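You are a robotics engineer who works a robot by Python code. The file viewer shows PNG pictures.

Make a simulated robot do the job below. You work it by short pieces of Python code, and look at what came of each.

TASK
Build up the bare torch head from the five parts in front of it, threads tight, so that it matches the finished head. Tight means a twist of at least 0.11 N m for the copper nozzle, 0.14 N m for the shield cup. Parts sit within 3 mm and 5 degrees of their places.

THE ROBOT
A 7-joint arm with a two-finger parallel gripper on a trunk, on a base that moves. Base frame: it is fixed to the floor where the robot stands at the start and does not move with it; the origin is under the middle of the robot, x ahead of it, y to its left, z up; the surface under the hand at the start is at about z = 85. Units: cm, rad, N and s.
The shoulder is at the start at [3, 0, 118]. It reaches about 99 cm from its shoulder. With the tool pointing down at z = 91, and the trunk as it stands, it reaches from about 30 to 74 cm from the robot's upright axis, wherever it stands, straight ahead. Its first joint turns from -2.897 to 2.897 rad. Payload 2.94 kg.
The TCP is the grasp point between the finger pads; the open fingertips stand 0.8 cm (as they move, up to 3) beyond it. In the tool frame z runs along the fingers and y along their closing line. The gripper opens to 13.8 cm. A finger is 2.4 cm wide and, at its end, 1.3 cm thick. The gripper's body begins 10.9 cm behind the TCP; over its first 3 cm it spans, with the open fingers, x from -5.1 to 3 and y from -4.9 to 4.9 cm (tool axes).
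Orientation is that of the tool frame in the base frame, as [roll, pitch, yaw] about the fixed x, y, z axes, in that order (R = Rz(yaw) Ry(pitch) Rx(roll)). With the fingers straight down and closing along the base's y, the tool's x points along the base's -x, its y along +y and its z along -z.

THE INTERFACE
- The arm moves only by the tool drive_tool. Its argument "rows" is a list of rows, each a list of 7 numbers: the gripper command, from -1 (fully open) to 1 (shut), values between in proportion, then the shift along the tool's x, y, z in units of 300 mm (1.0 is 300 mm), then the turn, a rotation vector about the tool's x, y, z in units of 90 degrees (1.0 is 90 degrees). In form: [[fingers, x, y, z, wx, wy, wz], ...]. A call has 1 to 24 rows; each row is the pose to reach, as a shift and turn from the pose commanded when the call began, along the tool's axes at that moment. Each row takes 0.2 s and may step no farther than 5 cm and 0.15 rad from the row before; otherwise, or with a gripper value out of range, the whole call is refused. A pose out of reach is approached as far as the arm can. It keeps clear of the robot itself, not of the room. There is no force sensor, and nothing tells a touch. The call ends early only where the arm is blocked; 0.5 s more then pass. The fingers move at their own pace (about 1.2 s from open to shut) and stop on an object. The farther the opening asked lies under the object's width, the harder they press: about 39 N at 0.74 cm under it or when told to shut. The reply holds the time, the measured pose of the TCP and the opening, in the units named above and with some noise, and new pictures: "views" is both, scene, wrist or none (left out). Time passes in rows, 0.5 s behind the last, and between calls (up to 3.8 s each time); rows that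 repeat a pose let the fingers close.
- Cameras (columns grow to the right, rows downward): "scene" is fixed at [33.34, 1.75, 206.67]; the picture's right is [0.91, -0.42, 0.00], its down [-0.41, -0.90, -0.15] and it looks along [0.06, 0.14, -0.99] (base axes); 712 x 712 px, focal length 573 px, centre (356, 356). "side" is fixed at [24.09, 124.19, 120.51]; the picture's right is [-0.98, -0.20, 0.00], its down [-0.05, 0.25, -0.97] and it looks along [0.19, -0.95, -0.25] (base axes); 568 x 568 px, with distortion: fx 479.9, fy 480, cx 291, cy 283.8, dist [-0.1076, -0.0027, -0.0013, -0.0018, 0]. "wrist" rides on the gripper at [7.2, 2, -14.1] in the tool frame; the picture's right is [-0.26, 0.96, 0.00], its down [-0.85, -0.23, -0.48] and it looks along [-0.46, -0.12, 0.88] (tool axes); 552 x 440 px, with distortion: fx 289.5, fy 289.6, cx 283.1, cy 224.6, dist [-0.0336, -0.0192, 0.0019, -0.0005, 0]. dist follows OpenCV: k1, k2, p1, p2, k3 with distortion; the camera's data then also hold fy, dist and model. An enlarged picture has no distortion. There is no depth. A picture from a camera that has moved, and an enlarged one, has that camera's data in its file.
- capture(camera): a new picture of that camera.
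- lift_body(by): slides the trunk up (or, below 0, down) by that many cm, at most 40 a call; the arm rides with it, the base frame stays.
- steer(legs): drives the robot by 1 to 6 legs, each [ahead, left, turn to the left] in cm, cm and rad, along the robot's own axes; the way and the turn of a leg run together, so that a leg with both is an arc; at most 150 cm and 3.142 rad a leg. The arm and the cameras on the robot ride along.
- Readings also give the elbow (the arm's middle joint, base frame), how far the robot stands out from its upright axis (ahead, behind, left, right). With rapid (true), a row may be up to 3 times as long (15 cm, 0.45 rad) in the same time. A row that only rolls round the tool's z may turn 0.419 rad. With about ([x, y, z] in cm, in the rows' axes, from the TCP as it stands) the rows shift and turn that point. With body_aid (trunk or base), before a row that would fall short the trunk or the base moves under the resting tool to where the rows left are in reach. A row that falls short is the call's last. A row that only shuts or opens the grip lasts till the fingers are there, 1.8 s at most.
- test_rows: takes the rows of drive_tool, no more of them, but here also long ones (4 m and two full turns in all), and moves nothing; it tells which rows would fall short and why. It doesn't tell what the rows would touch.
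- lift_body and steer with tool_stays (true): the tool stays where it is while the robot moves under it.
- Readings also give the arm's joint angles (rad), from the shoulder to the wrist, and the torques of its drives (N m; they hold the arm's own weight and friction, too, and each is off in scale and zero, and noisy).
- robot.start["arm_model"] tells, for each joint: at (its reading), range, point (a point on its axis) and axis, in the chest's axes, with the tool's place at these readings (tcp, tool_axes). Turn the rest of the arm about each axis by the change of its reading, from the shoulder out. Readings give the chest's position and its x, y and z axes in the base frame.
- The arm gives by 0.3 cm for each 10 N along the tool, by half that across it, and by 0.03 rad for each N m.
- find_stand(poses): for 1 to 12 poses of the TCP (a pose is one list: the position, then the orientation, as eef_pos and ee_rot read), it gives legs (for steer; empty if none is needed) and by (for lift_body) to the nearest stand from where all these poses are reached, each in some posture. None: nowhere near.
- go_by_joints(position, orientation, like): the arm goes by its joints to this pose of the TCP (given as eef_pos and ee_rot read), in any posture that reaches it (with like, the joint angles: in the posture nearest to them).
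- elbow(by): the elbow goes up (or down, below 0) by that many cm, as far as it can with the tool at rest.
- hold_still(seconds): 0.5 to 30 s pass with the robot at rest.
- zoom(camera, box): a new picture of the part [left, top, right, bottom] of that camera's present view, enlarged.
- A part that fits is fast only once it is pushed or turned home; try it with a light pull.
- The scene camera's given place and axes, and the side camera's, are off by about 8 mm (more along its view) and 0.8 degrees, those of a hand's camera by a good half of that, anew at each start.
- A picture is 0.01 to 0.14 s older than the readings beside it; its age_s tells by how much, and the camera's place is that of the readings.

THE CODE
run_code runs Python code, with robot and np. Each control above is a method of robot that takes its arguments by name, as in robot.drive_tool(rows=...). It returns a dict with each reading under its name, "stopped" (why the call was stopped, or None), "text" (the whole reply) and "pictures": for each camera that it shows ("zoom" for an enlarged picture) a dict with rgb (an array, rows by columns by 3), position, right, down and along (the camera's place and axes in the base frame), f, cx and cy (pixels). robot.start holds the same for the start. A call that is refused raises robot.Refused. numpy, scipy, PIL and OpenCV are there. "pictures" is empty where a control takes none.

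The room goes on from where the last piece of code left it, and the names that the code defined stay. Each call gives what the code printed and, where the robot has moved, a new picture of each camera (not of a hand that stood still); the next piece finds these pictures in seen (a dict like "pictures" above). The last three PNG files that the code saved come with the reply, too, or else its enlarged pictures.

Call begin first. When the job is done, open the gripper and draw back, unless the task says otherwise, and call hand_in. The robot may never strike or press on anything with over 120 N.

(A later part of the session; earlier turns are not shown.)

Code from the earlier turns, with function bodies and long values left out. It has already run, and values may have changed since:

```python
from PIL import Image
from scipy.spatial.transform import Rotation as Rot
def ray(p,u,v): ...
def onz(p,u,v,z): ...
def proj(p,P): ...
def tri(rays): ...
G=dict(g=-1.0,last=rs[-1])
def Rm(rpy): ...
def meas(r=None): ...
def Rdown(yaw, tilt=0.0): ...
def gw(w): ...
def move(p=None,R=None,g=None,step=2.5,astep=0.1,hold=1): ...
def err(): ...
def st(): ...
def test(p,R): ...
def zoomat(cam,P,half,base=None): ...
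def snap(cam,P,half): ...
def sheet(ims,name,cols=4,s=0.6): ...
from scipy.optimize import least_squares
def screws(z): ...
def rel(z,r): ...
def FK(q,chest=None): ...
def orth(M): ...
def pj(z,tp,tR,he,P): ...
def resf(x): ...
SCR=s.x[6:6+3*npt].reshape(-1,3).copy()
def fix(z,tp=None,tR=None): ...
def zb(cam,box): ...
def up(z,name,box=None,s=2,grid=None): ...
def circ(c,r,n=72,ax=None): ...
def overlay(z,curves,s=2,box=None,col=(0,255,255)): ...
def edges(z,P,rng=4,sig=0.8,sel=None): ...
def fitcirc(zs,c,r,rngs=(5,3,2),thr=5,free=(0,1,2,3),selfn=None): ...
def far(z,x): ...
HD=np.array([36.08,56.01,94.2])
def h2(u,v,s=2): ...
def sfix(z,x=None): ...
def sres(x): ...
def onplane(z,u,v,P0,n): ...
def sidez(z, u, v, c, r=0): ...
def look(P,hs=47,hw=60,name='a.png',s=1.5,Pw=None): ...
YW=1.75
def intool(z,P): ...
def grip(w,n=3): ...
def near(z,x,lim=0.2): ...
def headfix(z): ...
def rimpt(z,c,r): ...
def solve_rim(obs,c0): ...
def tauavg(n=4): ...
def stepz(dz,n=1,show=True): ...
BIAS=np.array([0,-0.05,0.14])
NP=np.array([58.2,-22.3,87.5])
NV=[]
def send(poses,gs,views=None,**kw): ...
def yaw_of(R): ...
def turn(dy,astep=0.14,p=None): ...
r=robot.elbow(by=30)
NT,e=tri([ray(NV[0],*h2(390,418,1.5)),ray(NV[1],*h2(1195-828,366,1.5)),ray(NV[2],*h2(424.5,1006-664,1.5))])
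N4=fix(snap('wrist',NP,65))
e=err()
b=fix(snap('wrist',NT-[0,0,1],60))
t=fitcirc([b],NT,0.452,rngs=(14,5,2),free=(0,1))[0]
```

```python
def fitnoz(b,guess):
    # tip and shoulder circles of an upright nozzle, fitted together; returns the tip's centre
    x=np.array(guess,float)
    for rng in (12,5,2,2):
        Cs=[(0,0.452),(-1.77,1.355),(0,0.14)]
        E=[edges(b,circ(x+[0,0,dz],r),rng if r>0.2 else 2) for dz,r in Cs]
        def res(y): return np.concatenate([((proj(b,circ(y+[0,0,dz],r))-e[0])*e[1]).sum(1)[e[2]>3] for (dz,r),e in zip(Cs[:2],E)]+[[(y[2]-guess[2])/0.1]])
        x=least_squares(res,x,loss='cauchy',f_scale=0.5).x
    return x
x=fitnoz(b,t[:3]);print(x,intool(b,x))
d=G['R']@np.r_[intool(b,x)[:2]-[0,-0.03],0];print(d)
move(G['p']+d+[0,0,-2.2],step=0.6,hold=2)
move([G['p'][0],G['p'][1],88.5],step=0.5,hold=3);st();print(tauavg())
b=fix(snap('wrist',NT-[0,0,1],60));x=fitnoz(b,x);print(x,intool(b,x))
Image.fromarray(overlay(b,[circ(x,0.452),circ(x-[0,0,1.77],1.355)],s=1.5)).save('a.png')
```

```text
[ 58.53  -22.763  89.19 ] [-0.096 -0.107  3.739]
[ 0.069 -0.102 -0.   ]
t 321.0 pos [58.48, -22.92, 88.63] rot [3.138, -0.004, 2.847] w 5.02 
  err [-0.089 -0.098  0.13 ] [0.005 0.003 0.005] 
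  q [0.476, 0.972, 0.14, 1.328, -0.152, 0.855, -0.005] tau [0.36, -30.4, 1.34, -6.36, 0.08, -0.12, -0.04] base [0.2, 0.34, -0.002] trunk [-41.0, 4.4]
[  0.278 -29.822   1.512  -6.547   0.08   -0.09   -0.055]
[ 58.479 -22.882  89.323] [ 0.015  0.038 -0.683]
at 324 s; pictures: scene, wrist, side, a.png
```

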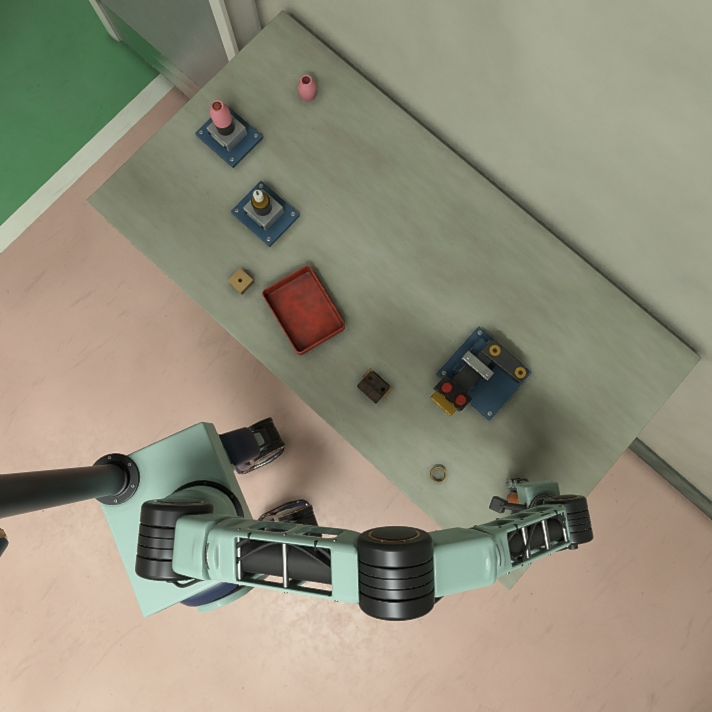

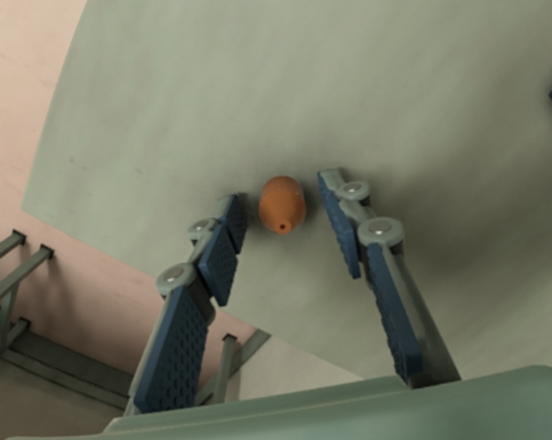

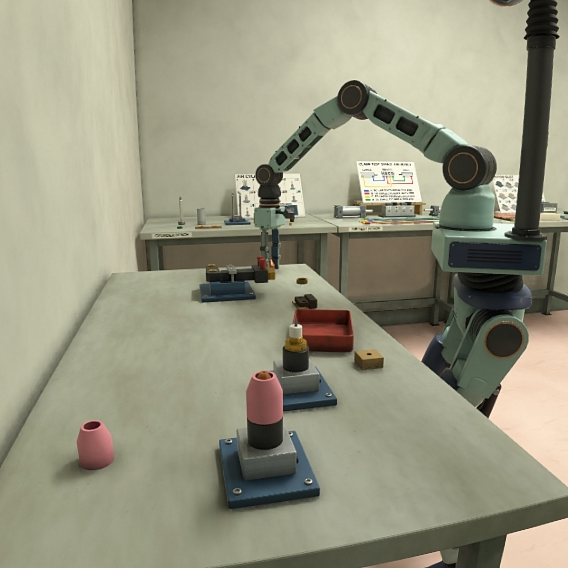

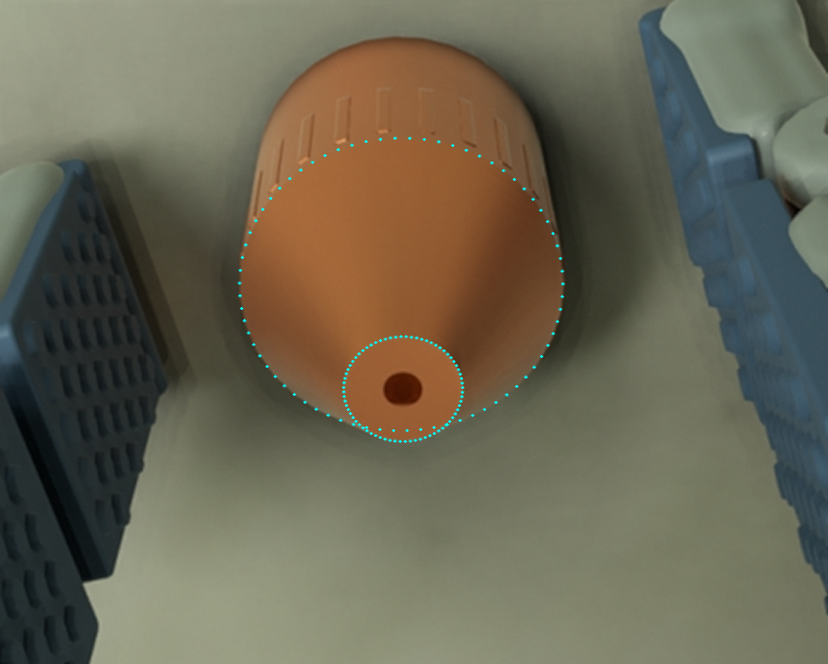

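```python
move(G['p']+0.04*G['R'][:,1],hold=1)
grip(3.1);grip(1.9,4);st()
b0=fix(snap('wrist',NT-[0,0,1],60));x=fitnoz(b0,x);NTt=intool(b0,x);print(x,NTt)
move(G['p']+[0,0,3],step=0.6,hold=1)
move([56,-20,106],step=2,hold=1)
move([52,20,106],Rdown(0.6),hold=0)
move([38,52,106],Rdown(YW),hold=1)
move([36.12,56.05,104],step=1.5,hold=3);st()
b=fix(snap('wrist',G['p']+[0,0,-3],80));x=fitnoz(b,b['tp']+b['tR']@NTt);print(x,intool(b,x))
a=sfix(snap('side',[36.08,56.01,99],47))
sheet([a['rgb'],b['rgb']],'a.png',cols=2,s=1.5)
```

```text
t 326.6 pos [58.39, -22.87, 88.69] rot [3.138, -0.004, 2.847] w 2.65 
  err [-0.191 -0.087  0.19 ] [0.005 0.003 0.005] 
  q [0.475, 0.976, 0.14, 1.325, -0.152, 0.855, -0.003] tau [0.3, -29.72, 1.46, -6.46, 0.08, -0.06, -0.01] base [0.2, 0.34, -0.002] trunk [-41.0, 4.4]
[ 58.307 -22.891  89.406] [ 0.076 -0.042 -0.716]
t 339.3 pos [35.59, 55.79, 103.96] rot [-3.141, 0.003, -1.387] w 2.65 
  err [-0.53 -0.26 -0.04] [ 0.003 -0.     0.005] 
  q [-0.742, 0.986, 0.675, 0.983, -0.567, 1.332, -0.447] tau [0.13, -31.26, 3.91, -6.64, 0.08, -0.14, -0.05] base [0.2, 0.34, -0.002] trunk [-41.0, 4.4]
[ 35.66   55.716 104.679] [ 0.082 -0.046 -0.72 ]
at 340 s; pictures: scene, wrist, side, a.png
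```

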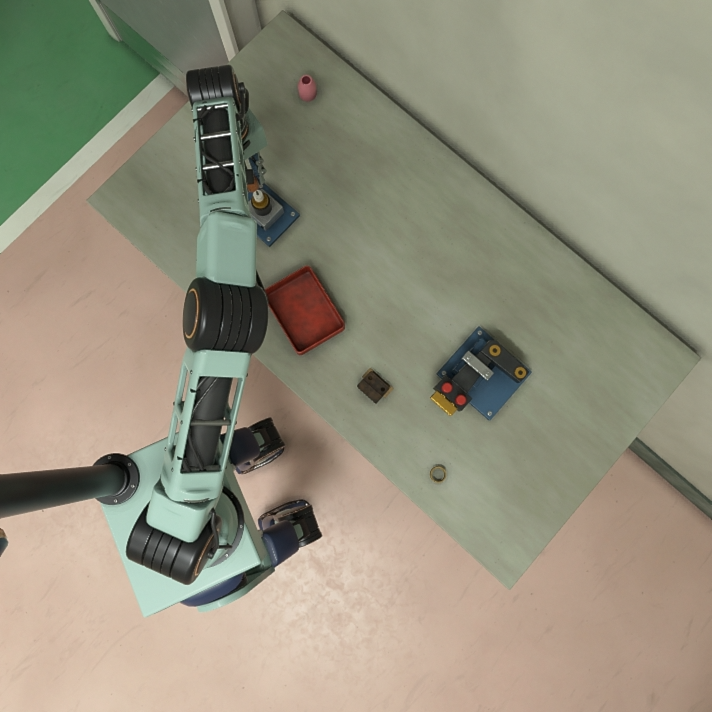

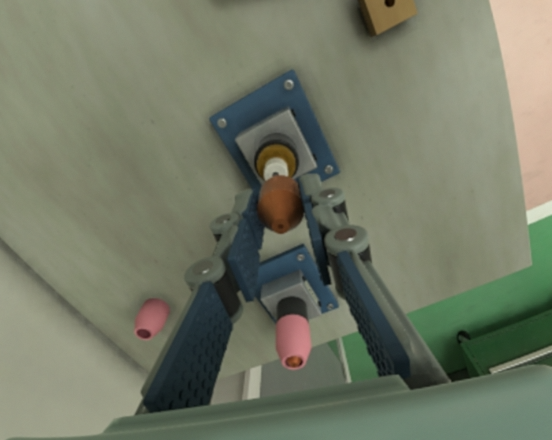

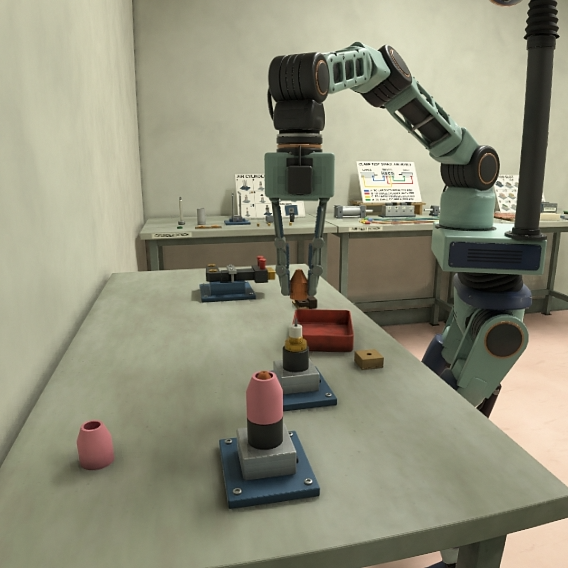

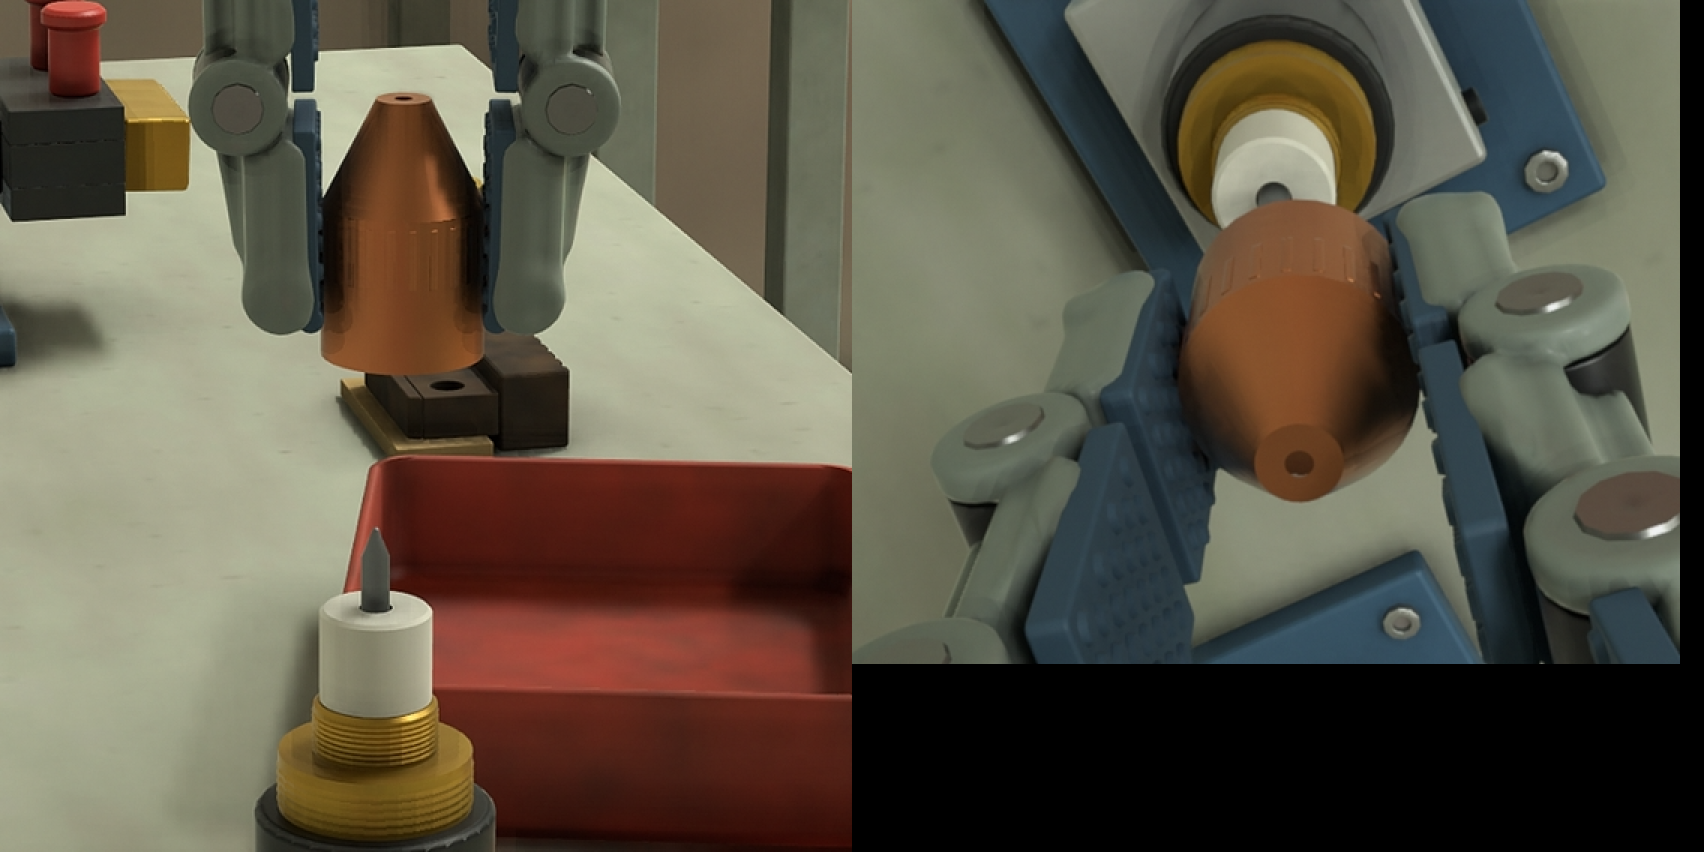

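```python
G['p']=meas()[0]-BIAS;G['R']=Rot.from_euler('z',0.0055).as_matrix()@G['R']
move([36.04,56.12,101.4],Rdown(YW),step=0.8,hold=3);st()
RT=[]
for k,dy in enumerate([0,0.785,0.785,-2.355,-0.785,-0.785,-0.785]):
    if dy: turn(dy)
    robot.hold_still(seconds=0.5)
    a=sfix(snap('side',[36.08,56.01,97],47));b=fix(snap('wrist',np.r_[HD[:2],89],115));RT.append((a,b,yaw_of(G['R'])))
    print('%.2f'%yaw_of(G['R']),*err(),G['last']['joint angles'])
sheet([r[0]['rgb'][:,100:420] for r in RT],'a.png',cols=4,s=1.2);sheet([r[1]['rgb'] for r in RT],'b.png',cols=4,s=0.75)
```

```text
t 341.8 pos [36.12, 56.18, 101.56] rot [-3.141, 0.003, -1.387] w 2.65 
  err [0.08 0.06 0.16] [ 0.003 -0.     0.005] 
  q [-0.747, 1.023, 0.661, 0.977, -0.576, 1.297, -0.45] tau [0.12, -31.63, 4.15, -6.73, 0.07, -0.11, -0.06] base [0.2, 0.34, -0.002] trunk [-41.0, 4.4]
1.75 [0.08 0.06 0.16] [ 0.003 -0.     0.005] [-0.747, 1.023, 0.661, 0.977, -0.576, 1.297, -0.45]
2.54 [0.15 0.09 0.07] [ 0.003  0.    -0.   ] [-0.707, 1.058, 0.773, 0.974, -0.675, 1.328, -1.192]
-2.96 [0.14 0.12 0.08] [ 0.001 -0.001 -0.002] [-0.663, 1.103, 0.908, 0.969, -0.799, 1.372, -1.93]
0.97 [0.05 0.15 0.11] [ 0.003  0.    -0.001] [-0.81, 0.988, 0.508, 0.972, -0.438, 1.271, 0.278]
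0.18 [0.1  0.15 0.11] [0.002 0.002 0.001] [-0.862, 0.97, 0.387, 0.969, -0.332, 1.255, 1.014]
-0.60 [0.07 0.09 0.12] [ 0.003  0.003 -0.002] [-0.932, 0.951, 0.227, 0.969, -0.19, 1.239, 1.733]
-1.39 [0.05 0.12 0.1 ] [-0.002  0.001 -0.001] [-0.993, 0.948, 0.103, 0.965, -0.089, 1.236, 2.471]
at 365 s; pictures: scene, wrist, side, a.png, b.png
```

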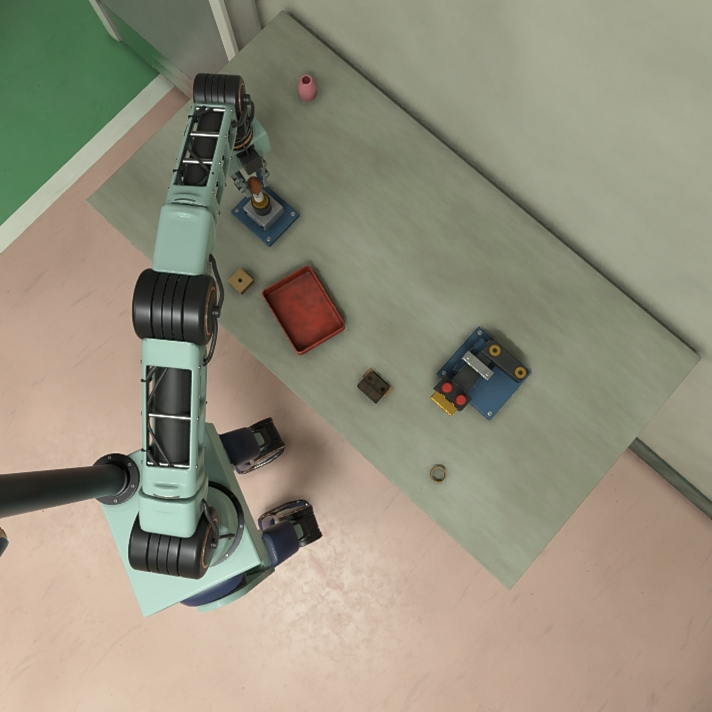

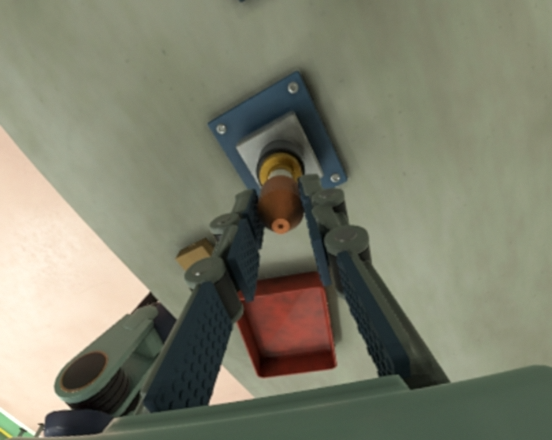

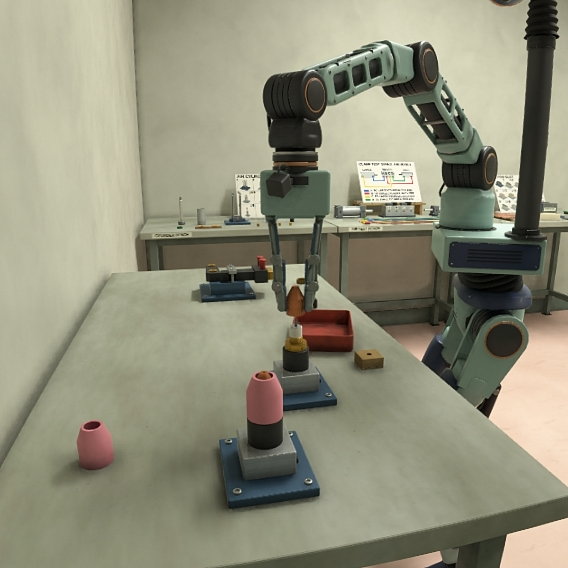

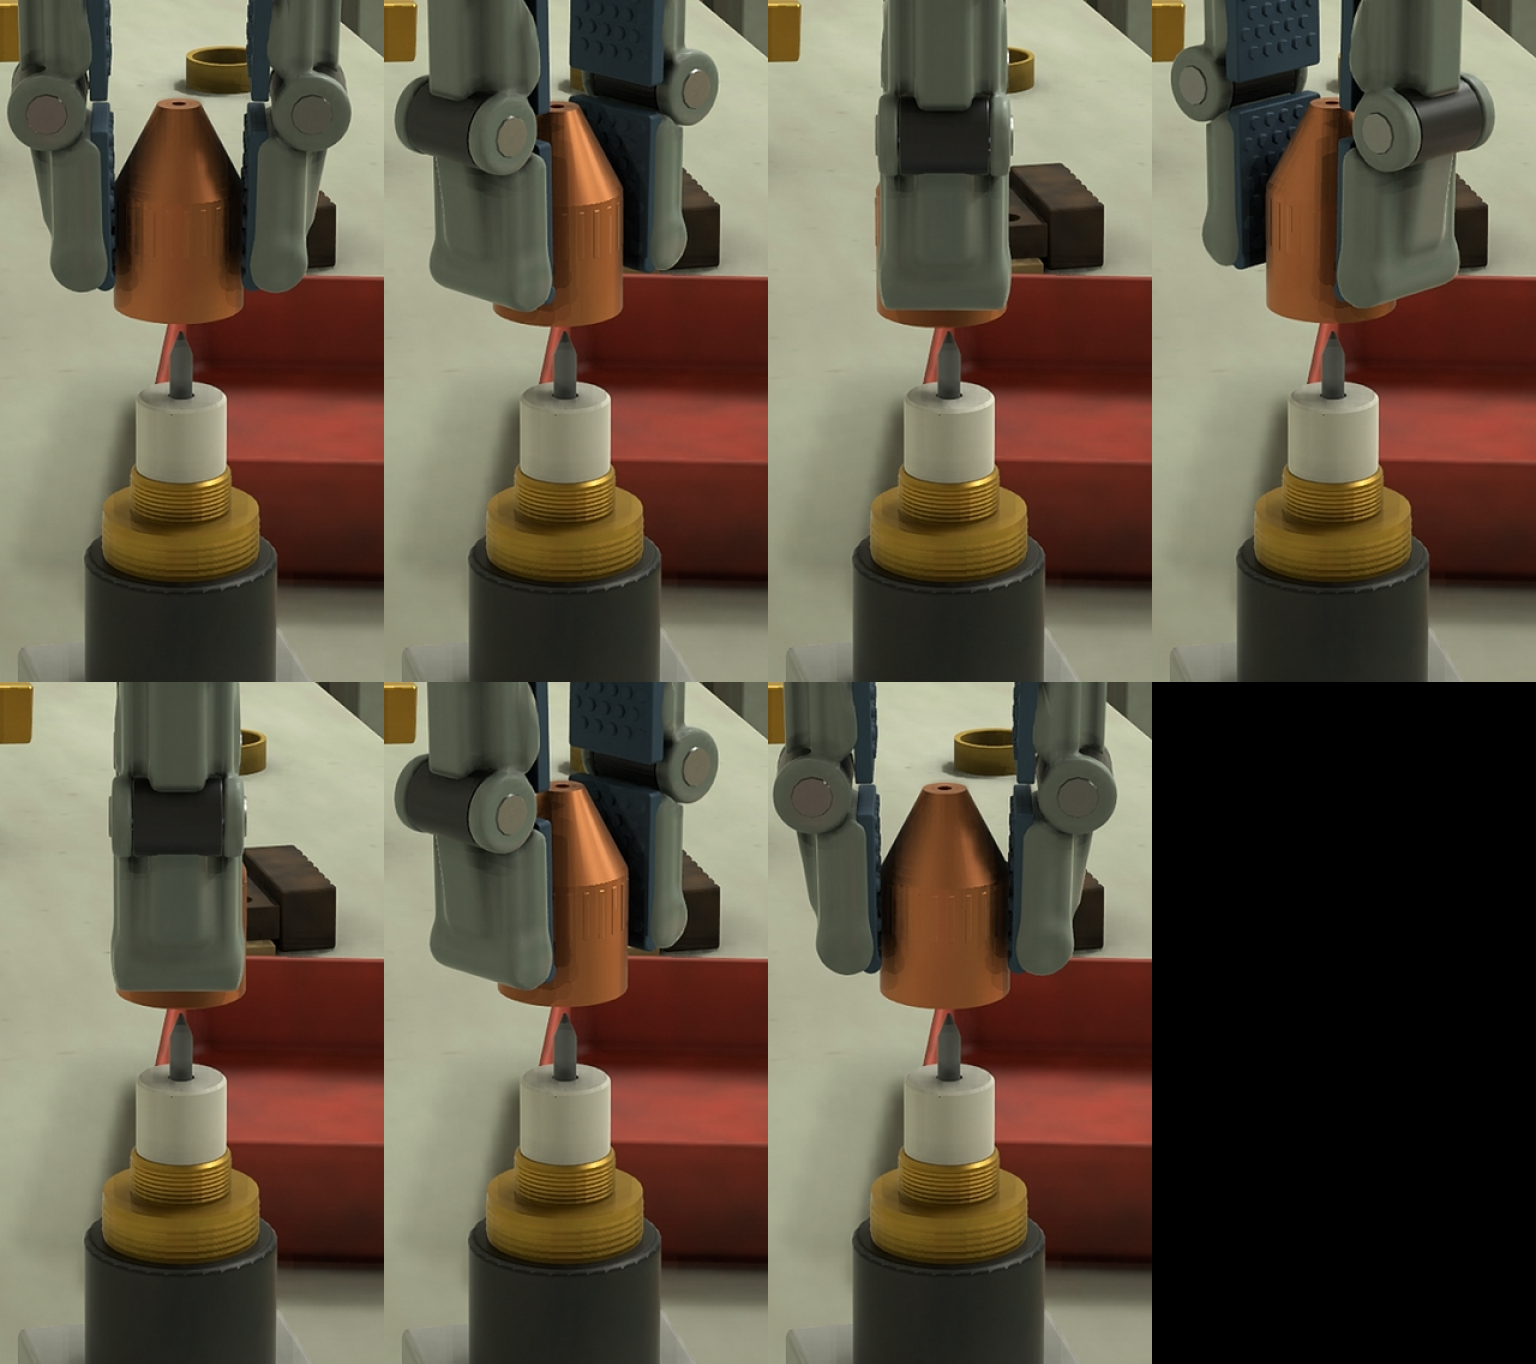

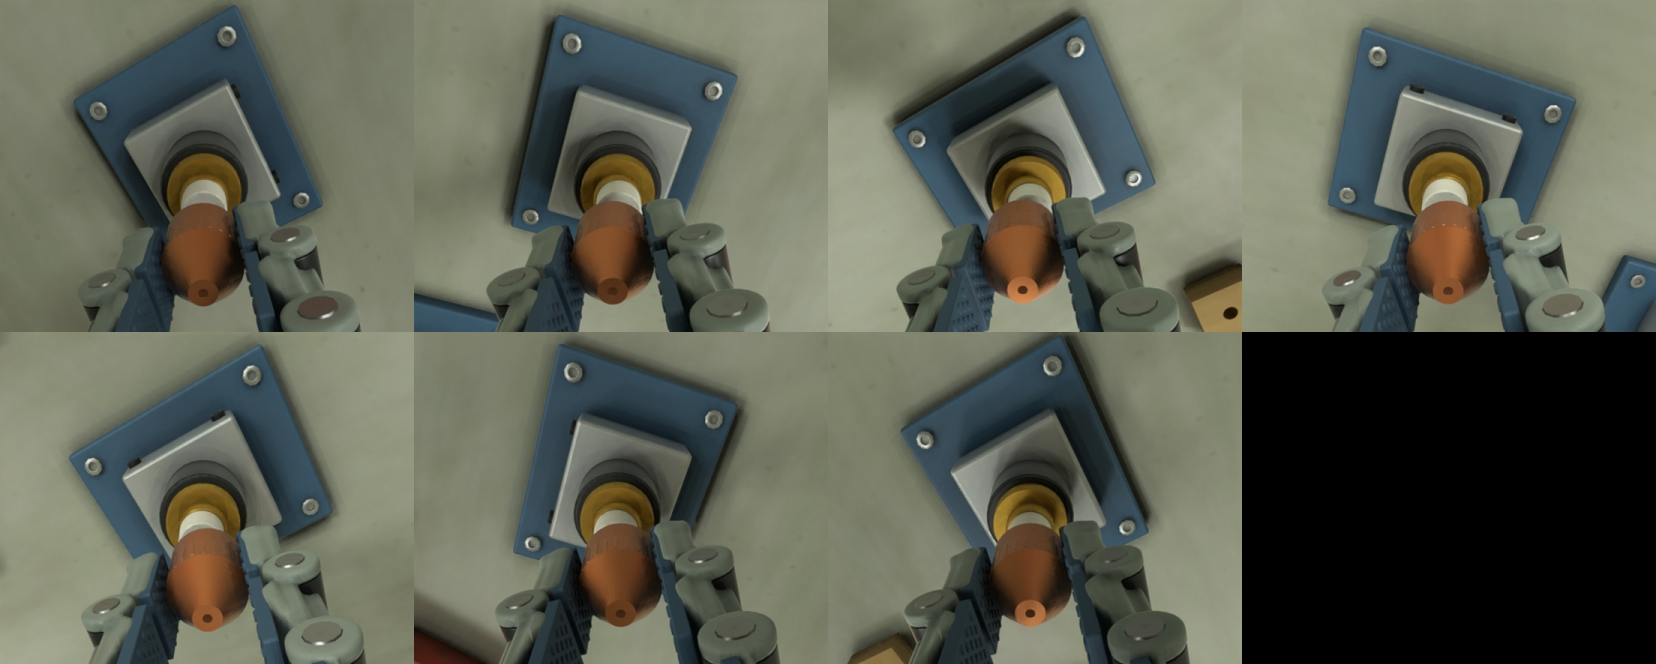

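```python
def pnp(b,verbose=False):
    O=[]
    for u,v,ar in screws(b):
        P=onz(b,u,v,86.3);j=np.argmin(np.linalg.norm(SCR-P,axis=1))
        if np.linalg.norm(SCR[j]-P)<0.8: O.append((SCR[j],np.array([u,v])))
    def cam(x): return fix(b,b['tp']+x[:3],Rot.from_rotvec(x[3:]).as_matrix()@b['tR'])
    def res(x):
        c=cam(x);return np.concatenate([(proj(c,P)-uv)/0.2 for P,uv in O]+[x[:3]/0.07,x[3:]/0.0012])
    s_=least_squares(res,np.zeros(6),loss='soft_l1');c=cam(s_.x)
    c['tp']=b['tp']+s_.x[:3];c['tR']=Rot.from_rotvec(s_.x[3:]).as_matrix()@b['tR']
    if verbose: print(len(O),s_.x,np.abs(s_.fun[:2*len(O)]).max()*.2)
    return c
AX=np.array([0.01,-0.04,0])
for a,b,y in RT:
    c=pnp(b,True);foot=c['tp']+c['tR']@(NTt+[0,0,4.2]);ax=c['tp']+c['tR']@(AX+[0,0,3.5])
    print('   yaw %.2f'%y,'foot-head',foot-HD,'axis-head',ax-HD,'tilt',c['tR'][:2,2])
```

```text
3 [-0.033  0.035  0.014  0.     0.    -0.001] 0.12957567461501185
   yaw 1.75 foot-head [0.062 0.149 3.89 ] axis-head [0.048 0.214 3.874] tilt [0.    0.003]
3 [-0.062 -0.006  0.056 -0.     0.    -0.001] 0.11812302715100031
   yaw 2.54 foot-head [0.133 0.195 3.842] axis-head [0.078 0.232 3.826] tilt [-0.     0.003]
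3 [-0.064 -0.006  0.068 -0.     0.    -0.001] 0.1570672227052512
   yaw -2.96 foot-head [0.106 0.279 3.864] axis-head [0.041 0.266 3.848] tilt [0.001 0.   ]
4 [ 0.034 -0.033  0.064 -0.    -0.     0.002] 0.07063689741599433
   yaw 0.97 foot-head [0.035 0.148 3.889] axis-head [0.071 0.203 3.874] tilt [0.    0.002]
3 [-0.    -0.02   0.041 -0.     0.    -0.   ] 0.12287317585033009
   yaw 0.18 foot-head [-0.016  0.193  3.867] axis-head [0.049 0.206 3.851] tilt [-0.002  0.002]
3 [ 0.054  0.046  0.106 -0.    -0.     0.001] 0.1652934438788236
   yaw -0.60 foot-head [-0.012  0.265  3.942] axis-head [0.043 0.229 3.926] tilt [-0.003  0.003]
3 [ 0.083  0.031  0.068  0.    -0.    -0.   ] 0.06988209343090546
   yaw -1.39 foot-head [0.035 0.321 3.884] axis-head [0.048 0.256 3.868] tilt [-0.001 -0.002]
at 365 s; pictures: none, as the robot has not moved
```

```python
AXW=np.array([35.985,55.89]);ECC=np.array([0.065,-0.005,0]);G['yaw']=-1.39+0.0
G['yaw']=yaw_of(G['R'])
def pose_at(y,z):
    R=Rdown(y);return np.r_[AXW,z]-R@ECC,R
def spin(y1,z1=None,astep=0.12,hold=2,g=None):
    y0=G['yaw'];z0=G['p'][2];z1=z0 if z1 is None else z1;g=G['g'] if g is None else g
    n=int(max(1,np.ceil(abs(y1-y0)/astep),np.ceil(abs(z1-z0)/0.4)))
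    Y=[y0+(y1-y0)*k/n for k in range(1,n+1)]+[y1]*hold;Z=[z0+(z1-z0)*k/n for k in range(1,n+1)]+[z1]*hold
    m=int(min(24,2.9/astep))
    for i in range(0,len(Y),m):
        P=[pose_at(y,z) for y,z in zip(Y[i:i+m],Z[i:i+m])];r=send(P,[g]*len(P));G['yaw']=Y[i:i+m][-1]
    return r
spin(1.75)
spin(1.75,99.8);st()
def check(z=96,name='a.png',part=None):
    robot.hold_still(seconds=0.5)
    a=sfix(snap('side',[36.08,56.01,z],47));b=pnp(fix(snap('wrist',np.r_[HD[:2],89],115)))
    ax=b['tp']+b['tR']@(AX+ECC+[0,0,3.5]);print('part axis - head',ax-HD,'tilt',b['tR'][:2,2])
    if name: sheet([a['rgb'],b['rgb']],name,cols=2,s=1.5)
    return a,b
a,b=check()
```

```text
t 373.2 pos [35.99, 56.04, 99.91] rot [3.139, -0.002, -1.39] w 2.65 
  err [0.022 0.087 0.11 ] [-0.002  0.002  0.002] 
  q [-0.744, 1.038, 0.656, 0.997, -0.581, 1.269, -0.44] tau [0.47, -31.96, 4.05, -6.67, 0.09, -0.09, -0.04] base [0.2, 0.34, -0.002] trunk [-41.0, 4.4]
part axis - head [-0.034  0.068  2.255] tilt [-0.002 -0.002]
at 375 s; pictures: scene, wrist, side, a.png
```

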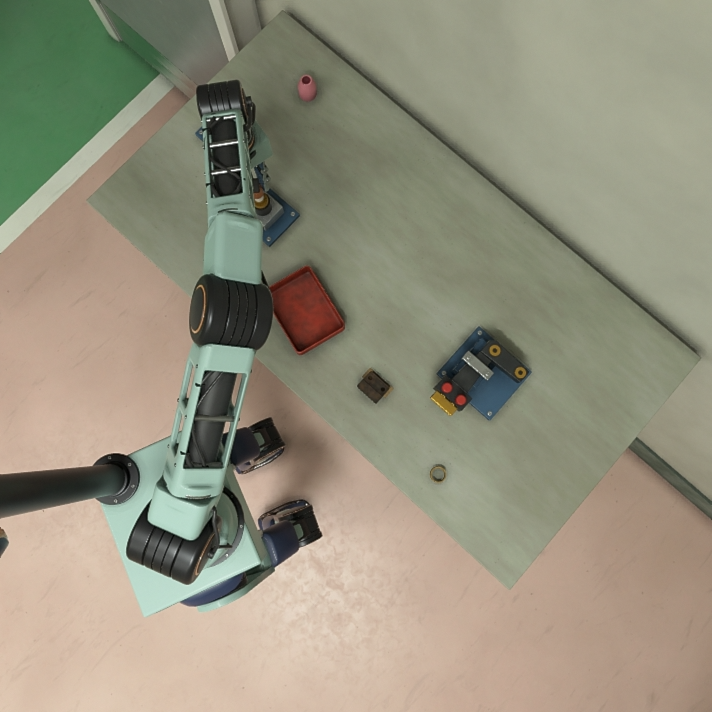

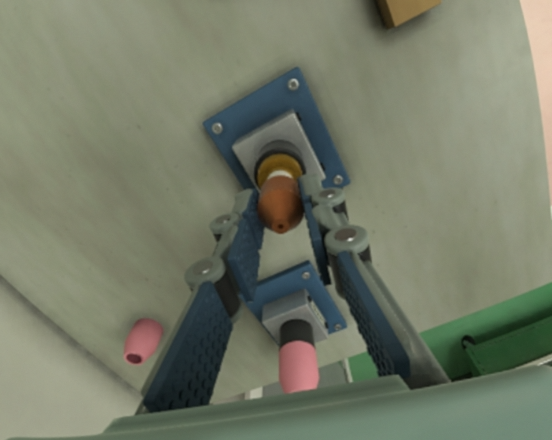

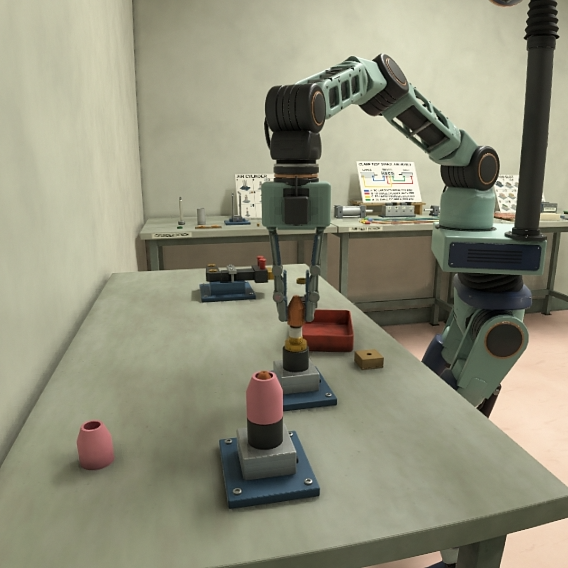

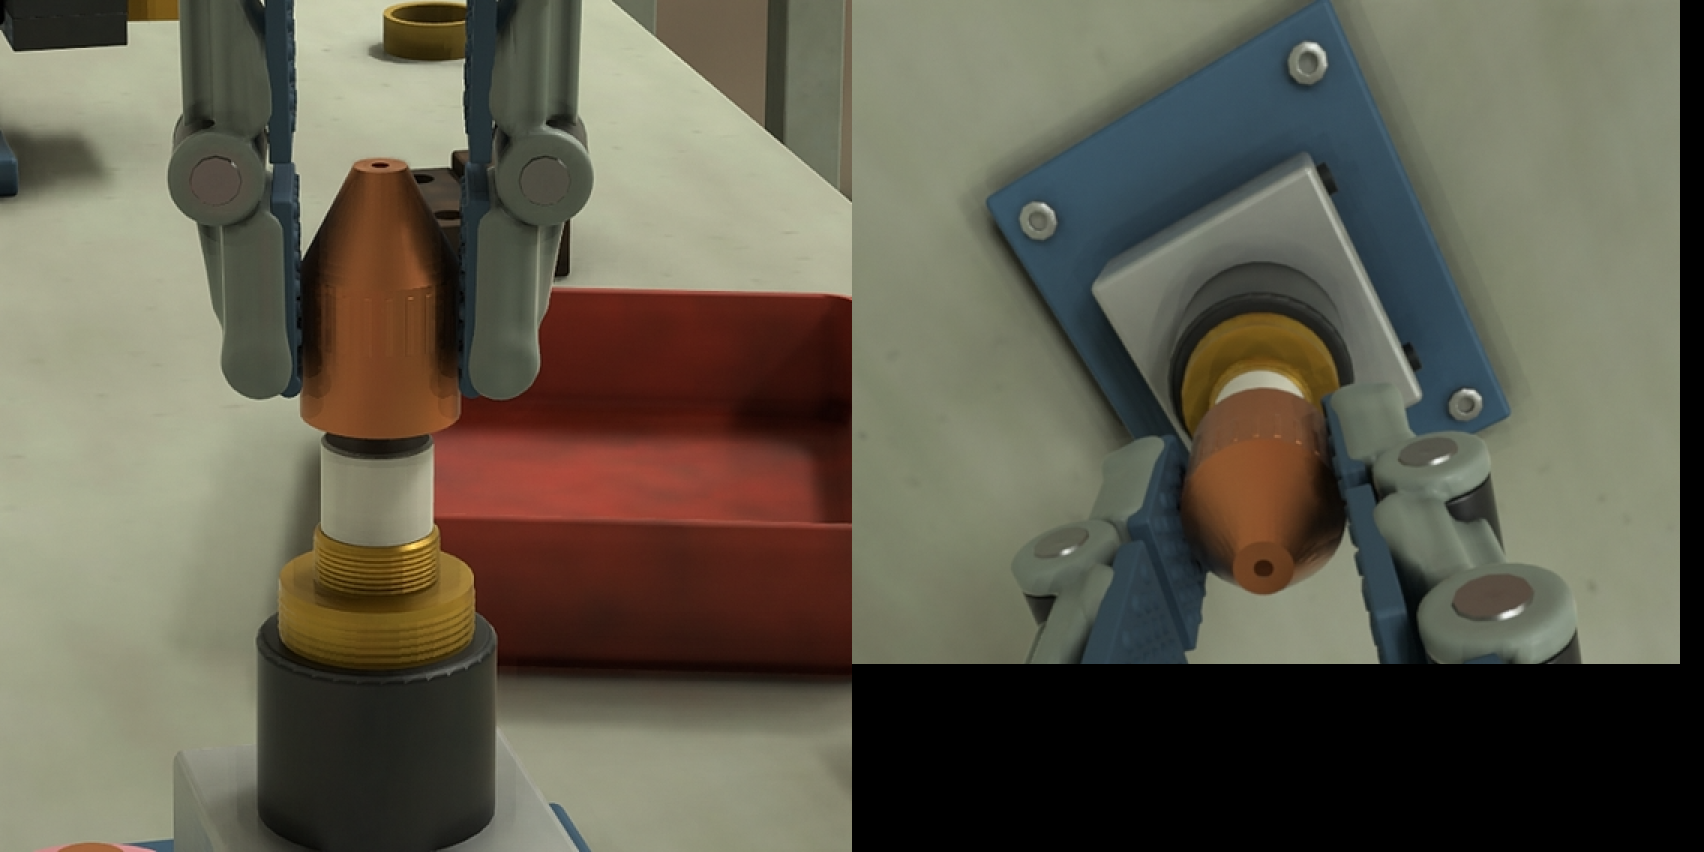

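```python
AXW+=[0.045,-0.045]
spin(1.75,99.2);print(tauavg())
stepz(-0.35,4)
a,b=check()
```

```text
[  0.258 -31.43    4.048  -6.817   0.073  -0.105  -0.045]
cmd z 98.85 err [-0.023  0.122  0.09 ] fk err [-0.171  0.211  0.113] [-0.002  0.002  0.002] tau [  0.213 -31.397   3.73   -6.593   0.09   -0.123  -0.05 ] w 2.65
cmd z 98.50 err [0.017 0.152 0.07 ] fk err [-0.128  0.212  0.061] [-0.002  0.002  0.002] tau [  0.243 -31.45    3.913  -6.807   0.097  -0.077  -0.053] w 2.65
cmd z 98.15 err [ 0.047 -0.018  0.16 ] fk err [-0.087  0.158  0.127] [-0.002  0.002  0.002] tau [  0.247 -31.697   3.867  -6.787   0.073  -0.093  -0.04 ] w 2.65
cmd z 97.80 err [0.127 0.062 0.15 ] fk err [-0.174  0.169  0.076] [-0.002  0.002  0.002] tau [  0.253 -31.55    4.053  -6.75    0.043  -0.087  -0.057] w 2.65
part axis - head [ 0.041 -0.02   0.236] tilt [-0.002 -0.002]
at 390 s; pictures: scene, wrist, side, a.png
```

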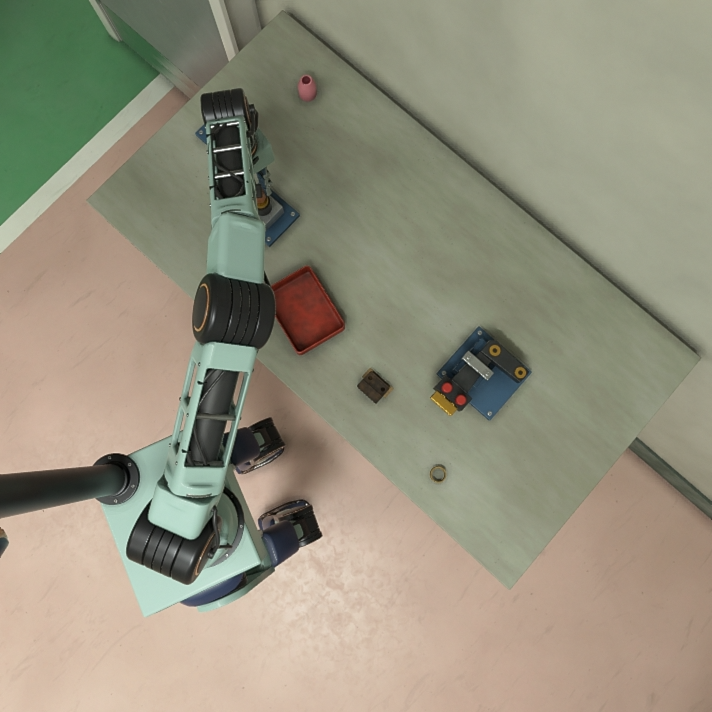

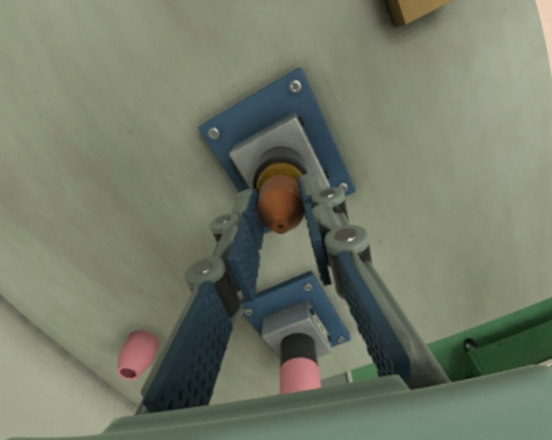

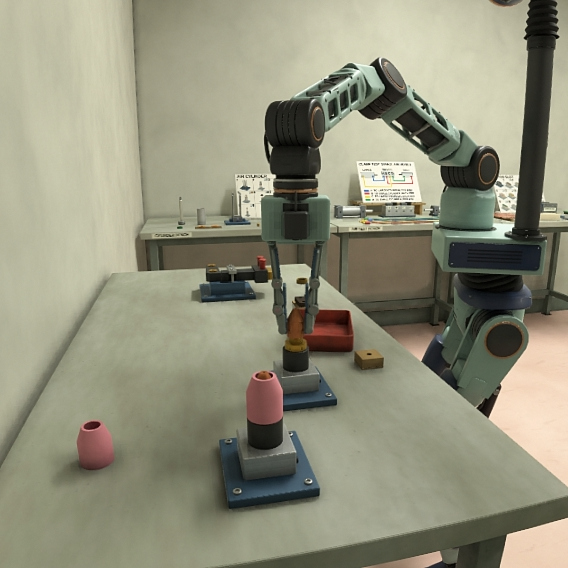

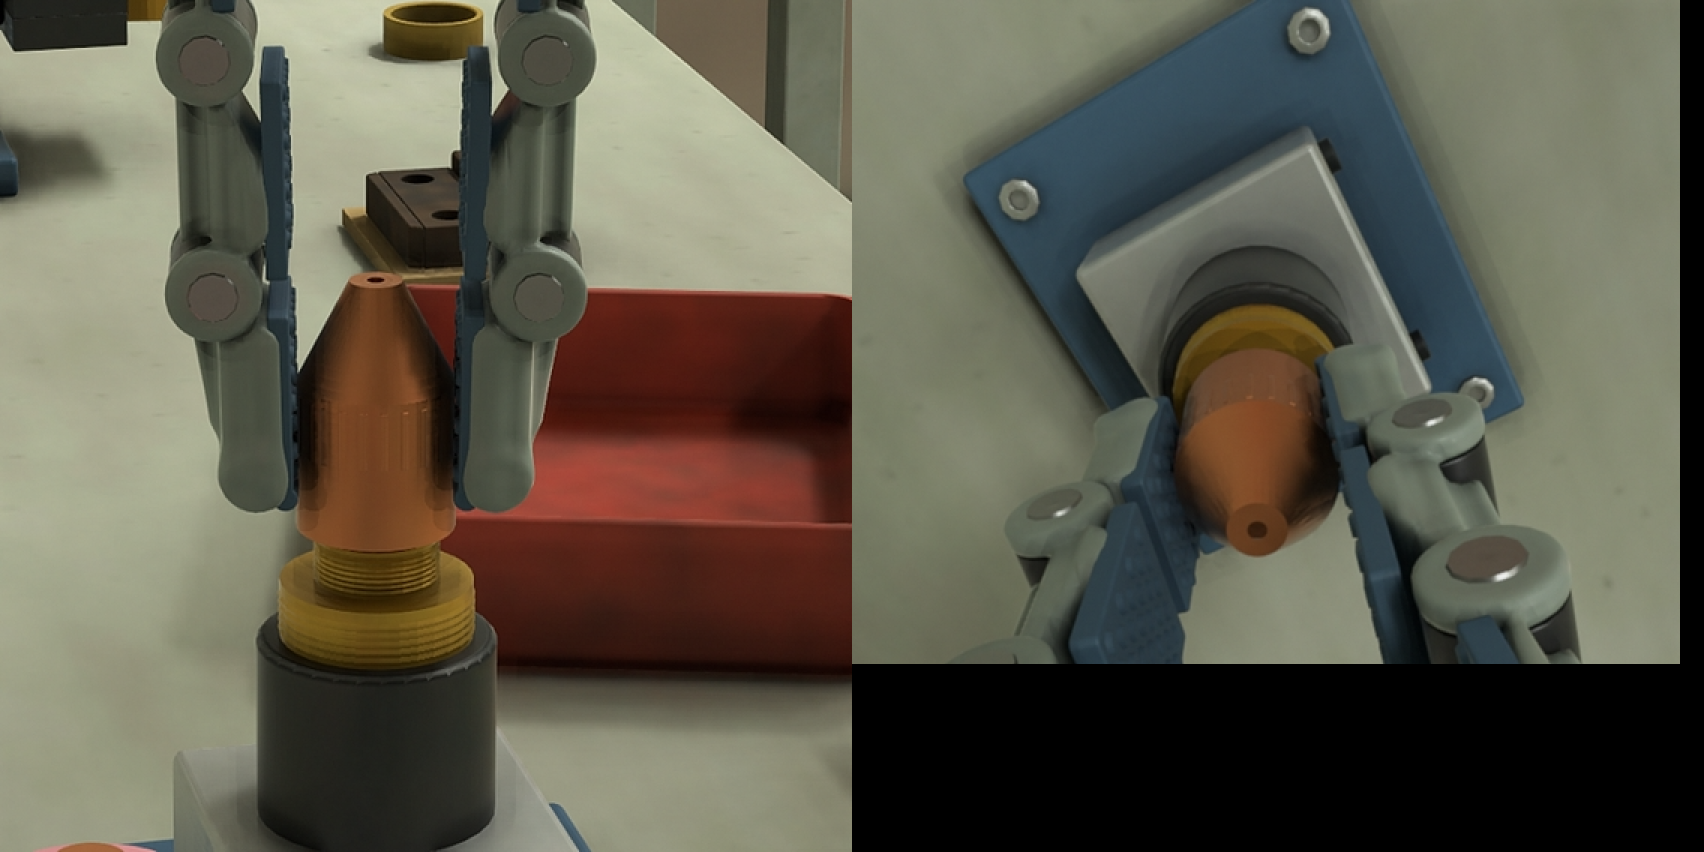

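```python
T0=tauavg(4)
for i in range(9):
    stepz(-0.1,1)
    t=tauavg(2)
    if t[1]-T0[1]>1.5: break
a,b=check()
```

```text
cmd z 97.70 err [-0.013  0.132  0.12 ] fk err [-0.074  0.189  0.143] [-0.002  0.002  0.002] tau [  0.19  -31.467   4.027  -6.85    0.053  -0.123  -0.043] w 2.63
cmd z 97.60 err [-0.013  0.132  0.22 ] fk err [-0.074  0.189  0.243] [-0.002  0.002  0.002] tau [  0.35  -31.633   4.013  -6.903   0.09   -0.097  -0.083] w 2.63
cmd z 97.50 err [0.077 0.062 0.24 ] fk err [-0.091  0.213  0.218] [-0.002  0.002  0.002] tau [  0.437 -31.51    3.863  -6.773  -0.017  -0.04   -0.067] w 2.63
cmd z 97.40 err [0.017 0.102 0.19 ] fk err [-0.029  0.177  0.161] [-0.002  0.002  0.002] tau [  0.197 -31.413   3.837  -6.73    0.027  -0.083  -0.083] w 2.63
cmd z 97.30 err [0.037 0.252 0.14 ] fk err [-0.111  0.14   0.114] [0.004 0.001 0.002] tau [  0.8   -30.57    3.327  -5.77   -0.01    0.453  -0.077] w 2.63
cmd z 97.20 err [0.047 0.122 0.09 ] fk err [-0.129  0.262  0.147] [0.002 0.001 0.002] tau [  0.457 -30.59    3.487  -5.753   0.097   0.48   -0.057] w 2.63
cmd z 97.10 err [0.047 0.122 0.19 ] fk err [-0.056  0.151  0.137] [0.004 0.001 0.002] tau [  0.693 -29.173   3.323  -5.22    0.09    0.43   -0.043] w 2.63
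part axis - head [ 0.002 -0.011 -0.415] tilt [0.001 0.004]
at 416 s; pictures: scene, wrist, side, a.png
```

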